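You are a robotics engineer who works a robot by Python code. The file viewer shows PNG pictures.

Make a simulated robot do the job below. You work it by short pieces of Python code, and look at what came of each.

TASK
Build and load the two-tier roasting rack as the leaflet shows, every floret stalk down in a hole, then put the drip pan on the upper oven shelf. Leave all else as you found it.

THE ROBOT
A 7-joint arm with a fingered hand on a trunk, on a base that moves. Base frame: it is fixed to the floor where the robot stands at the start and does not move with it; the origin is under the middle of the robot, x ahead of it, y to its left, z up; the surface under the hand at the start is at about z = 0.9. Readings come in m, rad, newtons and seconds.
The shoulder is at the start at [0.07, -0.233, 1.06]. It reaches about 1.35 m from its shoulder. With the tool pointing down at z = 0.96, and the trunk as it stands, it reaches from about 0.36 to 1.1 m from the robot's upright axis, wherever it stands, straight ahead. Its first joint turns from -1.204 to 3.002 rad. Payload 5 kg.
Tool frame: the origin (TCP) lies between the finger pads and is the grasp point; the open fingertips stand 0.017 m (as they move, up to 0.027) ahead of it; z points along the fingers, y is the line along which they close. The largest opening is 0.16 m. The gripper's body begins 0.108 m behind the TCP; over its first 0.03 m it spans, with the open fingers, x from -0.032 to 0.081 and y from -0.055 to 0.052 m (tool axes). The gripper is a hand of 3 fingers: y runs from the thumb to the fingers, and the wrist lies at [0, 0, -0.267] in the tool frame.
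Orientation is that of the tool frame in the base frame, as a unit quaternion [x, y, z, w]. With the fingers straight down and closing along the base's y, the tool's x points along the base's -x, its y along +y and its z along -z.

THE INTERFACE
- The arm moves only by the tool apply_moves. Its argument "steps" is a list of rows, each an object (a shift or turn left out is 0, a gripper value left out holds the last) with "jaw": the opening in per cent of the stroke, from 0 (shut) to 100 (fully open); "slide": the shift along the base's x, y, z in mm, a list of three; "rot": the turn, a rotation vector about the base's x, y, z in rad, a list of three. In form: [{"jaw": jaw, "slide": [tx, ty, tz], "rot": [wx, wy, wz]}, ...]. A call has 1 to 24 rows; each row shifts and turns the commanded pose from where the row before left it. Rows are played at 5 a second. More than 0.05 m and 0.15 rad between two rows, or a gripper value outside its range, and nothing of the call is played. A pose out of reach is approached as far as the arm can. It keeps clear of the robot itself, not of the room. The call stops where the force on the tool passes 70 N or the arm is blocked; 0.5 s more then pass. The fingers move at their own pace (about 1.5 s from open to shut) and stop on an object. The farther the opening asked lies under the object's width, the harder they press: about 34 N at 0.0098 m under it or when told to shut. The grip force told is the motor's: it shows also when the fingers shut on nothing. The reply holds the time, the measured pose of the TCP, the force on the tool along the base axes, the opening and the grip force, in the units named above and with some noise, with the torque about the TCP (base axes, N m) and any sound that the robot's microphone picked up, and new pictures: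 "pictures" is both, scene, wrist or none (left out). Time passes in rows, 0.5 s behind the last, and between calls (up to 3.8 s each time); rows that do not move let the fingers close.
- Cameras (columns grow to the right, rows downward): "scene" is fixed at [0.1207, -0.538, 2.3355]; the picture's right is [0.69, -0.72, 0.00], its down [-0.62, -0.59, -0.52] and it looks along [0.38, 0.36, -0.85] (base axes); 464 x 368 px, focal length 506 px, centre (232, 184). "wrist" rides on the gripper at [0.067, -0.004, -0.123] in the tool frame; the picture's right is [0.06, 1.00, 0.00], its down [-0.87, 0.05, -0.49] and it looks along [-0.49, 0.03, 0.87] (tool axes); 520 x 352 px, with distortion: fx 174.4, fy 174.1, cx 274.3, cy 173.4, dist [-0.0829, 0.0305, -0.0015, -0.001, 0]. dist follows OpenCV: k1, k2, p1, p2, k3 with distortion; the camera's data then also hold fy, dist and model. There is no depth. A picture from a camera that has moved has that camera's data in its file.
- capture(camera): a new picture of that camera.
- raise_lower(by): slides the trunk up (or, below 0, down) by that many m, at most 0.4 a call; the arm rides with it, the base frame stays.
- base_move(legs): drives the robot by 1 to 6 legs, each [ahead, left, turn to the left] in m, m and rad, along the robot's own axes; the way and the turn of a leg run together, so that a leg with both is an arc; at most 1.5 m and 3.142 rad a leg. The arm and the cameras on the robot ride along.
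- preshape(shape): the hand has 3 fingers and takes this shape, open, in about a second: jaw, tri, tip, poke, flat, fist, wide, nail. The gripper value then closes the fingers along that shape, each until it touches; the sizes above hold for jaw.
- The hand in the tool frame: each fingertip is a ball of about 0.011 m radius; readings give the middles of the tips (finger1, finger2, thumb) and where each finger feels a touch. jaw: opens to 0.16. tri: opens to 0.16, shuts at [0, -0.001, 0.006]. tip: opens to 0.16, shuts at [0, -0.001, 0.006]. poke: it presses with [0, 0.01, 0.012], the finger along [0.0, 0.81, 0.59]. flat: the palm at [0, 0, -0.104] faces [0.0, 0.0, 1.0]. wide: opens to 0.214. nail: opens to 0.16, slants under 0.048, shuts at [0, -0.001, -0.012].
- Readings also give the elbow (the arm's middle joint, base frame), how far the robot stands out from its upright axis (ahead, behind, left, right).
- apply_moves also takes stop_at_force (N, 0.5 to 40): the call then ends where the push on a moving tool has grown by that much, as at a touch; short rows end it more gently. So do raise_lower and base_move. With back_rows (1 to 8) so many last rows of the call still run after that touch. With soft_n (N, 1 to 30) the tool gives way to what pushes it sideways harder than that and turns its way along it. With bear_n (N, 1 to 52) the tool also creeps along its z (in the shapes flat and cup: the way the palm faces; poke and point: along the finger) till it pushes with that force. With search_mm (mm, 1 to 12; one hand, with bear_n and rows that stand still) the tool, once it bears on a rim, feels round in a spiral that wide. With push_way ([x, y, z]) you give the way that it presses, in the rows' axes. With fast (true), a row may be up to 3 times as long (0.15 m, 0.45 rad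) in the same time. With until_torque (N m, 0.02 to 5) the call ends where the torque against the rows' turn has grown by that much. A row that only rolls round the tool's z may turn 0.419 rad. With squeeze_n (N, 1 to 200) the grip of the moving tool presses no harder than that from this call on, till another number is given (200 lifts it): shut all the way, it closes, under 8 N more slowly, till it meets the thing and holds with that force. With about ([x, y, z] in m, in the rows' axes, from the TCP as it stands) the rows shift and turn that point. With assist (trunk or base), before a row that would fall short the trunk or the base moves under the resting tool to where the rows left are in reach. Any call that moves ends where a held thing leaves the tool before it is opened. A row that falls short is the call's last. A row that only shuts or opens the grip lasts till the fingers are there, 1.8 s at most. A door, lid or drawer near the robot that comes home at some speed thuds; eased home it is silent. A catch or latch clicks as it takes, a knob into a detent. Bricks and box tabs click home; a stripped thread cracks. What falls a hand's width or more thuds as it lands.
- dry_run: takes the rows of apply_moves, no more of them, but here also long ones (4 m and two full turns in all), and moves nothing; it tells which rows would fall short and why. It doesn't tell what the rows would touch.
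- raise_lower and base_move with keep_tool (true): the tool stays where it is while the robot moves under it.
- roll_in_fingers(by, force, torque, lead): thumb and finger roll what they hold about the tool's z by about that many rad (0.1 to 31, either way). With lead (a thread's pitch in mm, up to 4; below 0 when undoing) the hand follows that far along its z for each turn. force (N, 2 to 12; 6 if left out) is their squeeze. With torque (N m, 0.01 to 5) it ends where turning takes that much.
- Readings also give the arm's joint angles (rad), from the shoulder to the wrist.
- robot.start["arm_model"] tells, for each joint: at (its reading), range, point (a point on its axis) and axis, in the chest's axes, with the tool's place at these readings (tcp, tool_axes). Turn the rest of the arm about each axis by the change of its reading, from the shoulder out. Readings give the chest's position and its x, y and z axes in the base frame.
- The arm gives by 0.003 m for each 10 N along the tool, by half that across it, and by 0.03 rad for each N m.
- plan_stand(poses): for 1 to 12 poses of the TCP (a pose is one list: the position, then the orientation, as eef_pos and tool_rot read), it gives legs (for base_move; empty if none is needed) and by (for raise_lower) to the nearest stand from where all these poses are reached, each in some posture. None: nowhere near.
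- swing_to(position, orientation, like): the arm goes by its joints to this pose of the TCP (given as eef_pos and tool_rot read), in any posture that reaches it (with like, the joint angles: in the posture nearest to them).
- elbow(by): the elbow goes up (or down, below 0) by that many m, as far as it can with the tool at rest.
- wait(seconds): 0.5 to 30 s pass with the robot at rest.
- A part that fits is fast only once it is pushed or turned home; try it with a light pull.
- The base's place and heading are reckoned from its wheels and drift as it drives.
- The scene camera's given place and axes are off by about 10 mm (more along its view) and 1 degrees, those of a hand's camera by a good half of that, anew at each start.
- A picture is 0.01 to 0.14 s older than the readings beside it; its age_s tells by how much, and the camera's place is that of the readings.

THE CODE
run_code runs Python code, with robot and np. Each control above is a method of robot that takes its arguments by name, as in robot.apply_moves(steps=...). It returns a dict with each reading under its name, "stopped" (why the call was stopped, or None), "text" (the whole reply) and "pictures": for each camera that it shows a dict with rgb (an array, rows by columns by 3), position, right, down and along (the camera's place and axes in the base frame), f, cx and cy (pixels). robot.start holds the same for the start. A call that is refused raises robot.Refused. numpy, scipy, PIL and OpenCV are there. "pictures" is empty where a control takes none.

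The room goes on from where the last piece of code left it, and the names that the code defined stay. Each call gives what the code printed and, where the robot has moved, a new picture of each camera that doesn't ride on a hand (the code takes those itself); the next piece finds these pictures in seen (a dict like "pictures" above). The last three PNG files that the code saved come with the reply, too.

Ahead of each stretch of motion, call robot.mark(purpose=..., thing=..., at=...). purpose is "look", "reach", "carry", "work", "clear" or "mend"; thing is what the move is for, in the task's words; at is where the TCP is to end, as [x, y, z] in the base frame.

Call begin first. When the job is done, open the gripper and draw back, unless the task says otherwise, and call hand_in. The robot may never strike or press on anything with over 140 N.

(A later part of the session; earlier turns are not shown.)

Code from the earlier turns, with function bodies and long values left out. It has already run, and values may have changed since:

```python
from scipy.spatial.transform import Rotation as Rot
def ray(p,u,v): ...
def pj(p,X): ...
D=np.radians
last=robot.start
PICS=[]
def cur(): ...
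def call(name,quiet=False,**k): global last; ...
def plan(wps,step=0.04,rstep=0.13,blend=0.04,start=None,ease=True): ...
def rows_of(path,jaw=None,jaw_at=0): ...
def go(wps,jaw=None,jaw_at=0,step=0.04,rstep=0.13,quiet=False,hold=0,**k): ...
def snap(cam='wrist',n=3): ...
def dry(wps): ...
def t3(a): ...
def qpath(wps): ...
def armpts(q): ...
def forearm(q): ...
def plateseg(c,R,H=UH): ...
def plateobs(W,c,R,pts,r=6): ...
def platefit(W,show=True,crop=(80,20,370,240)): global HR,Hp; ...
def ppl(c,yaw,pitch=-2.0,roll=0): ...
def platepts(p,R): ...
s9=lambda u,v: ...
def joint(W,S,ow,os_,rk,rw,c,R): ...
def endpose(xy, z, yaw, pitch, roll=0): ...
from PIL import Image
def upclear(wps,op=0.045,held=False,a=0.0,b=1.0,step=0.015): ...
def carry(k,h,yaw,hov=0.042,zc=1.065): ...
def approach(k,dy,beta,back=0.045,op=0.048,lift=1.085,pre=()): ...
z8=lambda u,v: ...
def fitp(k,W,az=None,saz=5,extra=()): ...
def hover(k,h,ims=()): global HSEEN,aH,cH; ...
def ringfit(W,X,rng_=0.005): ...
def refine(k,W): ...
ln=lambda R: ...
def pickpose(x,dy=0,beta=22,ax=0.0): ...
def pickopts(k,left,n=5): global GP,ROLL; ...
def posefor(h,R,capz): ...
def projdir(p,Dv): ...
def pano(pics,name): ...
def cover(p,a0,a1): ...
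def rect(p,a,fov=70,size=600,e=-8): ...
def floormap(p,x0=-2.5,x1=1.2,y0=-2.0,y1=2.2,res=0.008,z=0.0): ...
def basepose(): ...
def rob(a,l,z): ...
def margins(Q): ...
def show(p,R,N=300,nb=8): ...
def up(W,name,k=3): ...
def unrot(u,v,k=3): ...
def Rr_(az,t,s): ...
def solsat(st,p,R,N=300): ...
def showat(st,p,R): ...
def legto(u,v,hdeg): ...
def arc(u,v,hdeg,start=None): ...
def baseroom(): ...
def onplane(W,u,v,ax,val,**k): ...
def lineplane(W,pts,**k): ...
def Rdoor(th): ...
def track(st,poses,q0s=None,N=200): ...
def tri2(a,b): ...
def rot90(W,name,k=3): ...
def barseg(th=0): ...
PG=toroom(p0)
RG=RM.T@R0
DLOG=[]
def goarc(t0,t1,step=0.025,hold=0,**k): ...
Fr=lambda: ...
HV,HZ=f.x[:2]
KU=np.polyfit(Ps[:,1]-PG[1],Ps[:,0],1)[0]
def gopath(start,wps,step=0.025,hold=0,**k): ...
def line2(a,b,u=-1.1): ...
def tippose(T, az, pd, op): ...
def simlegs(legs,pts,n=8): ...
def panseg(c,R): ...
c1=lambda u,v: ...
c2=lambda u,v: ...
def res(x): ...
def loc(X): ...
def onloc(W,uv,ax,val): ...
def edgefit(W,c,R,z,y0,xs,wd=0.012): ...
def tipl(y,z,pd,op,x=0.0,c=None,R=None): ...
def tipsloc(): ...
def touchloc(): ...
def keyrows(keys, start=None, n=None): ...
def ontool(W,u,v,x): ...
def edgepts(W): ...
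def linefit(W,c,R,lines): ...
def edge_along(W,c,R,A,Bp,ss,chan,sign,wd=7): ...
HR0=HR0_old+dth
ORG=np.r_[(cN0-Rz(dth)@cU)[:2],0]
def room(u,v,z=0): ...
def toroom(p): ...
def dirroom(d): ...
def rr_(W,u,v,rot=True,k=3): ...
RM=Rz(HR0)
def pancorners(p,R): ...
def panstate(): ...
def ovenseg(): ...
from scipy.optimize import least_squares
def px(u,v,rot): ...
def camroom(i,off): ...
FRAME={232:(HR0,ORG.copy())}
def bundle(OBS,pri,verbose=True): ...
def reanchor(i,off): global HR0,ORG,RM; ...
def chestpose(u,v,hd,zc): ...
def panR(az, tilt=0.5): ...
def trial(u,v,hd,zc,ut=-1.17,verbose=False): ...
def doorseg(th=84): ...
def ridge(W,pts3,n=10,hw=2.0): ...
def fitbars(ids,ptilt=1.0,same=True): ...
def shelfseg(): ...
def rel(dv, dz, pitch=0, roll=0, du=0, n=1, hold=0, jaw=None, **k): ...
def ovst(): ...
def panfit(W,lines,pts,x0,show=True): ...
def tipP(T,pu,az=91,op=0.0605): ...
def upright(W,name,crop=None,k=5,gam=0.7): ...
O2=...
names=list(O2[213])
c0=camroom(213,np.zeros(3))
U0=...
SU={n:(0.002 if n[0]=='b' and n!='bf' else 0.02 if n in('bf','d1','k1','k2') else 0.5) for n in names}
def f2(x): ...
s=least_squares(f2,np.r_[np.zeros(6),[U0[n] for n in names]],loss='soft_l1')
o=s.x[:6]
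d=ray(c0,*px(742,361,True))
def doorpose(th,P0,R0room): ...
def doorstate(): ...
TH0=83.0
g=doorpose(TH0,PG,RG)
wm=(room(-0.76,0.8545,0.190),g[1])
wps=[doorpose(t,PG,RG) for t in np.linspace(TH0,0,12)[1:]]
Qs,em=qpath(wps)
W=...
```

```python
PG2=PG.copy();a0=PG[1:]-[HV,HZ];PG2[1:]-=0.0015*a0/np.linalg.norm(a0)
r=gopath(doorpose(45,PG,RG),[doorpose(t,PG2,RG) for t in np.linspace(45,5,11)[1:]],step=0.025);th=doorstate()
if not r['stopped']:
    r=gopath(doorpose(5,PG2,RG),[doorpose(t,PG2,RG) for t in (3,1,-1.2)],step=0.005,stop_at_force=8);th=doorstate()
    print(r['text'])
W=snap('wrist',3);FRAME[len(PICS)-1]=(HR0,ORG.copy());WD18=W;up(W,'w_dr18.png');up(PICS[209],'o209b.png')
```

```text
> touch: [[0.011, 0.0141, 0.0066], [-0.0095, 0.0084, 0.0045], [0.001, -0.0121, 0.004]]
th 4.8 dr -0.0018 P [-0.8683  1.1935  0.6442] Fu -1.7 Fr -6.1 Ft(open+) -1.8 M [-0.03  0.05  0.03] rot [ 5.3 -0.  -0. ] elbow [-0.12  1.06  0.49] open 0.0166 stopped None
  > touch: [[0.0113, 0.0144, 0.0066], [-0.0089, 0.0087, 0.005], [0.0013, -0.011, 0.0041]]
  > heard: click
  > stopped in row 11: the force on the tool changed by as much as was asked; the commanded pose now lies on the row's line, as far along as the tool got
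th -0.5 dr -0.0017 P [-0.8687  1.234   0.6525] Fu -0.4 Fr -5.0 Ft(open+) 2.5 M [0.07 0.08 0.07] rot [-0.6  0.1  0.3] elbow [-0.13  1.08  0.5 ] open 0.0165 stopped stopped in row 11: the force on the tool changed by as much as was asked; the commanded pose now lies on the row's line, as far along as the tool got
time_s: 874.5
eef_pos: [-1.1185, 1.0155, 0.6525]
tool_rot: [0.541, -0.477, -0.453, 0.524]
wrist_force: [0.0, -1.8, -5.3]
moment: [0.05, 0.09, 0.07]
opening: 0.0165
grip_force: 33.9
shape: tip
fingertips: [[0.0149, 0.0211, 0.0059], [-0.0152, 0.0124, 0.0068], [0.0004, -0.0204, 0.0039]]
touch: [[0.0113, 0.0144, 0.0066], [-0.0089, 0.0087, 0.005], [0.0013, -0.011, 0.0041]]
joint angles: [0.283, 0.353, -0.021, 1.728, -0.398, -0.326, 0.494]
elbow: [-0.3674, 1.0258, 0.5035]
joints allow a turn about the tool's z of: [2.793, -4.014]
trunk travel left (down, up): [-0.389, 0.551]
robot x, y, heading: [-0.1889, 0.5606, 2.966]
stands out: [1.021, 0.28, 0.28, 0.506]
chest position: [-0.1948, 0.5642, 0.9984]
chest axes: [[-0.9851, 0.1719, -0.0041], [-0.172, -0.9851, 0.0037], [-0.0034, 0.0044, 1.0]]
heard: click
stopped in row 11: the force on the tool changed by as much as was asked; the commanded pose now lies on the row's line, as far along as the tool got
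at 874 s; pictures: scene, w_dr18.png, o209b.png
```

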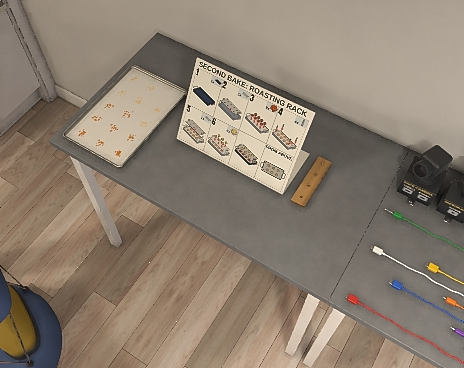

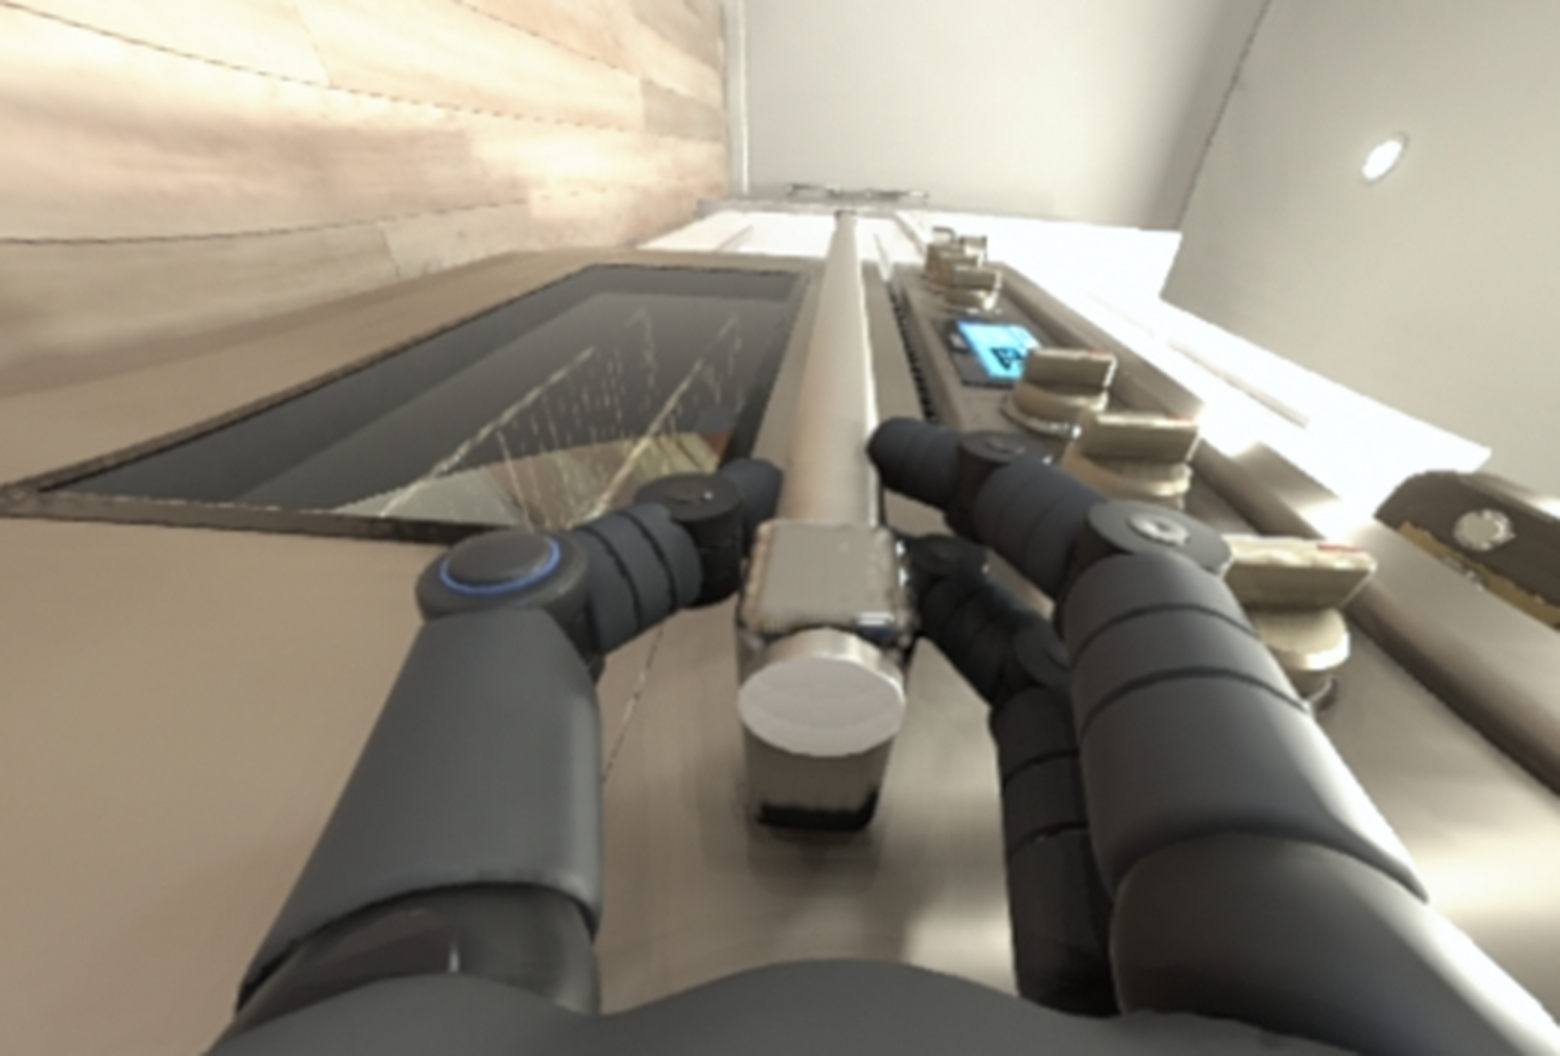

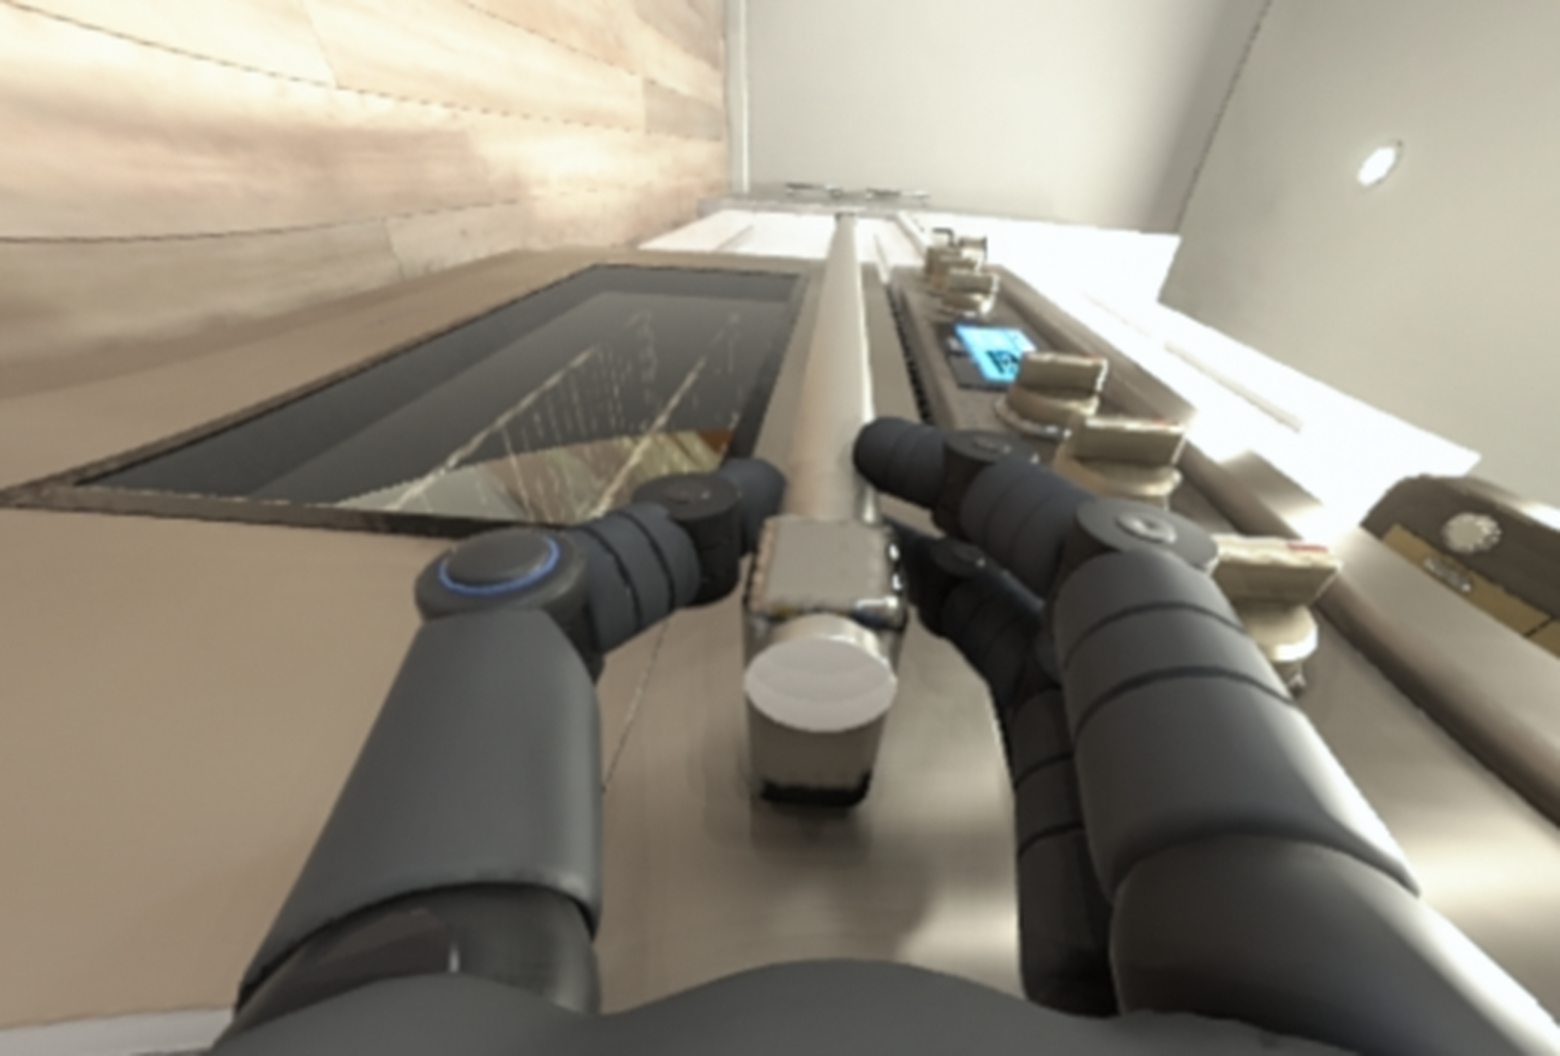

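```python
p,R=cur()
e1=(room(-0.785,1.226,0.654),R);e2=(room(-0.72,1.17,0.655),R);e3=(room(-0.68,1.03,0.655),Rr_(160,88,88))
print(dry([e1,e2,e3])[:200]);Qs,em=qpath([e1,e2,e3]);print(np.round(Qs[-1],2),np.round(toroom(armpts(Qs[-1])[3]),2))
robot.mark(purpose='clear',thing='oven door',at=[float(x) for x in e3[0]])
rows=[{'jaw':42}]+rows_of(plan([e1,e2,e3],0.03,0.1),100,2.1)+[{'slide':[0,0,0]}]*2
r=call('apply_moves',steps=rows)
W=snap('wrist',5);FRAME[len(PICS)-1]=(HR0,ORG.copy());WD19=W
a=np.clip(W['rgb'],0,255)/255.;Image.fromarray((a**0.85*255).astype('uint8')).rotate(90,expand=True).resize((1056,1560),Image.LANCZOS).save('w_final.png')
S=snap('scene',3);Image.fromarray(S['rgb'].astype('uint8')).resize((1392,1104),Image.LANCZOS).save('s_final.png')
print(last['opening'],toroom(cur()[0]))
```

```text
every row is in reach
[-0.15  0.18 -0.27  2.27  0.29 -0.56 -0.05] [0.04 0.9  0.45]
t 880.0 pos [-0.8903, 0.8561, 0.6552] F [0.2, 0.0, -0.2] M [-0.03, 0.0, -0.04] open 0.1597 grip 0.0 q [-0.18 -0.01 -0.13  2.27  0.1  -0.55 -0.12] stopped None
  > mean force: [0.18, 0.1, -0.11]
  > joints allow a turn about the tool's z of: [1.047, -2.967]
0.1597 [-0.6809  1.0286  0.6552]
at 880 s; pictures: scene, w_final.png, s_final.png
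```

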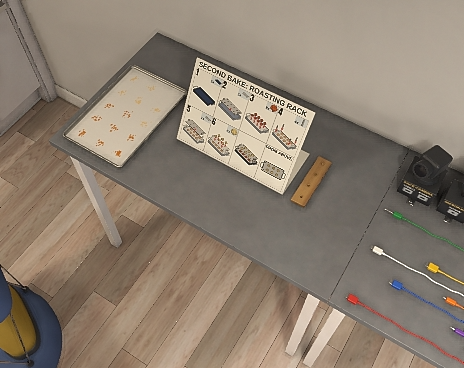

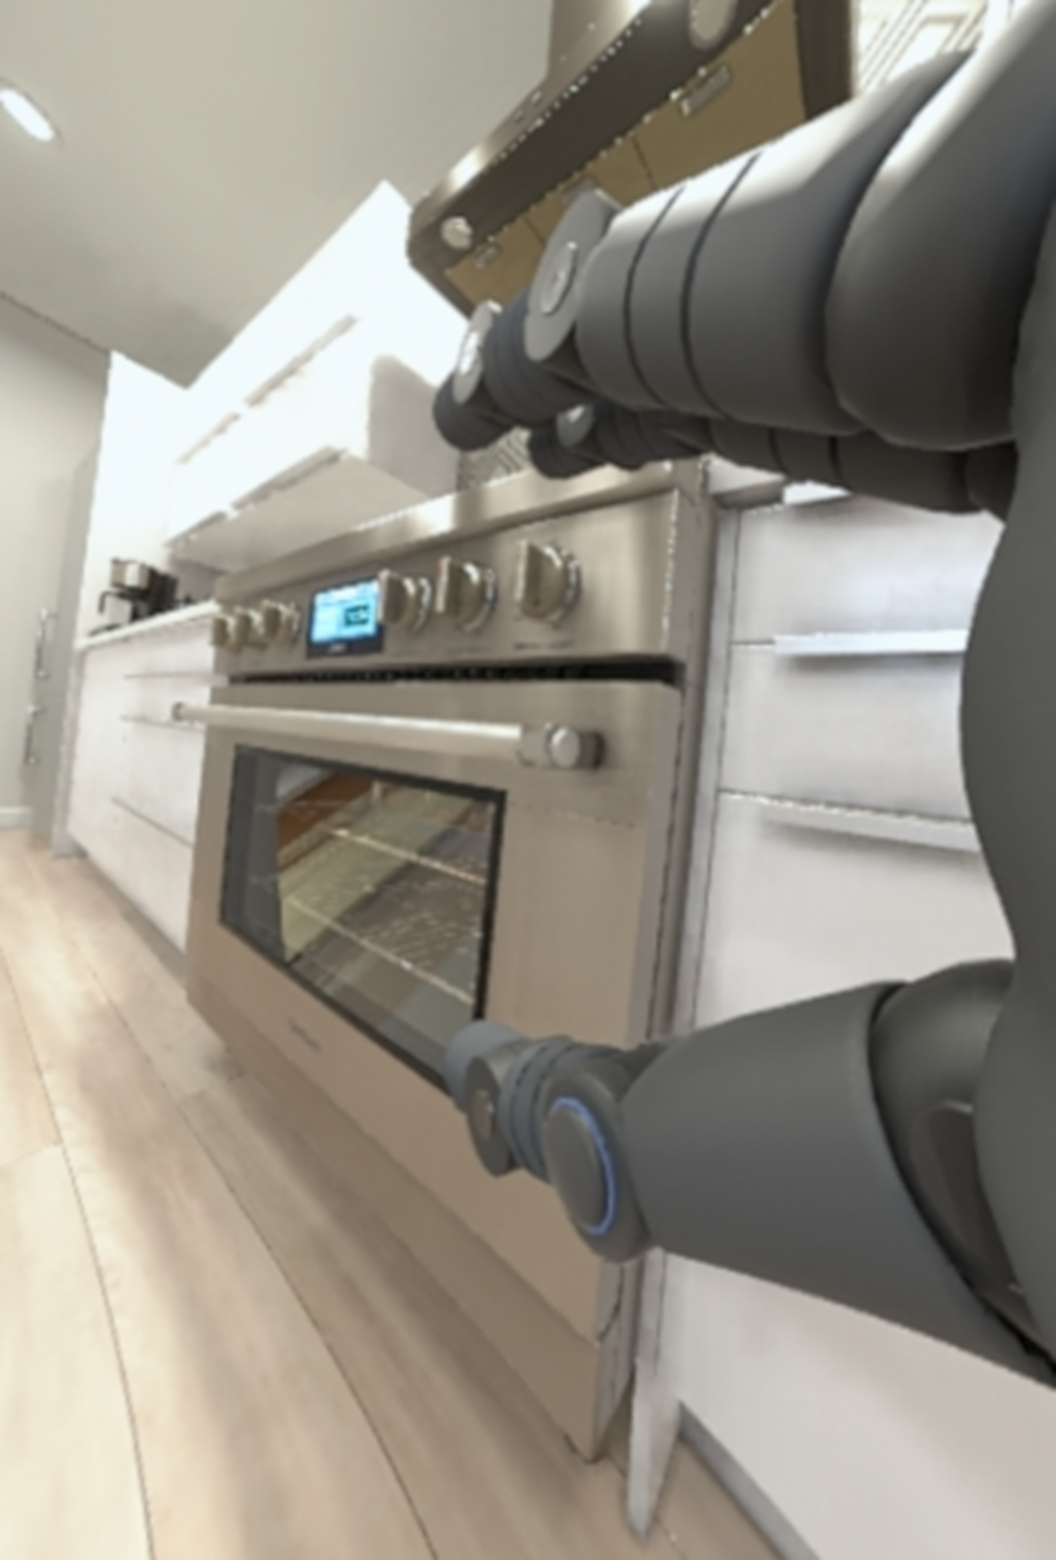

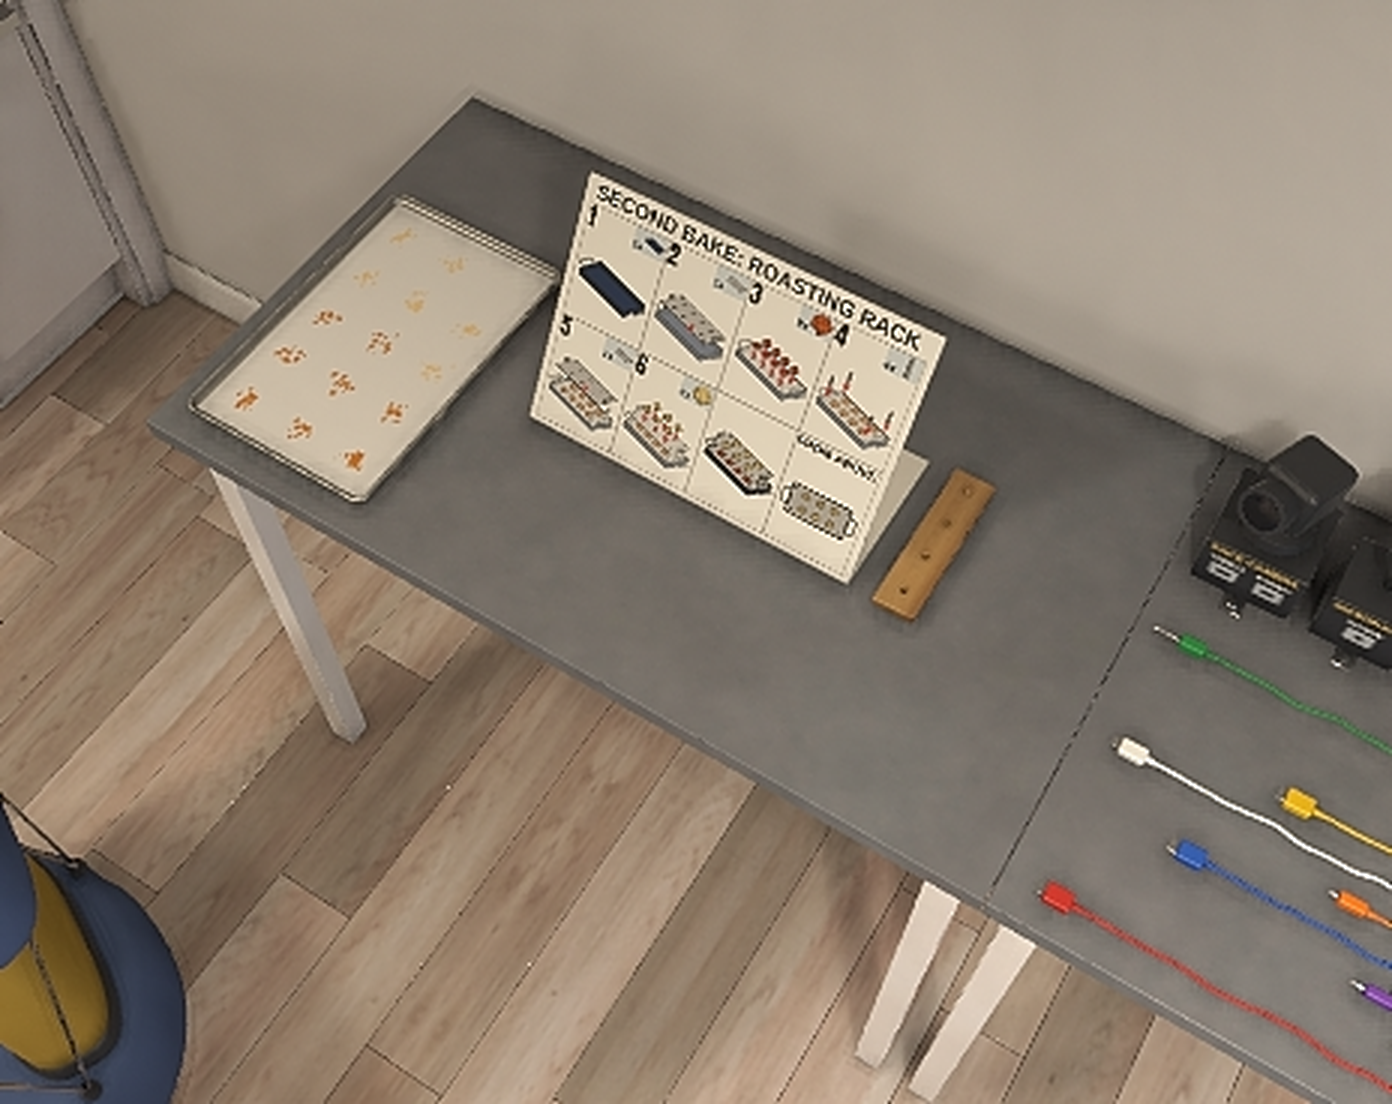

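Request:
hand_in()

```text
Handed in.
```

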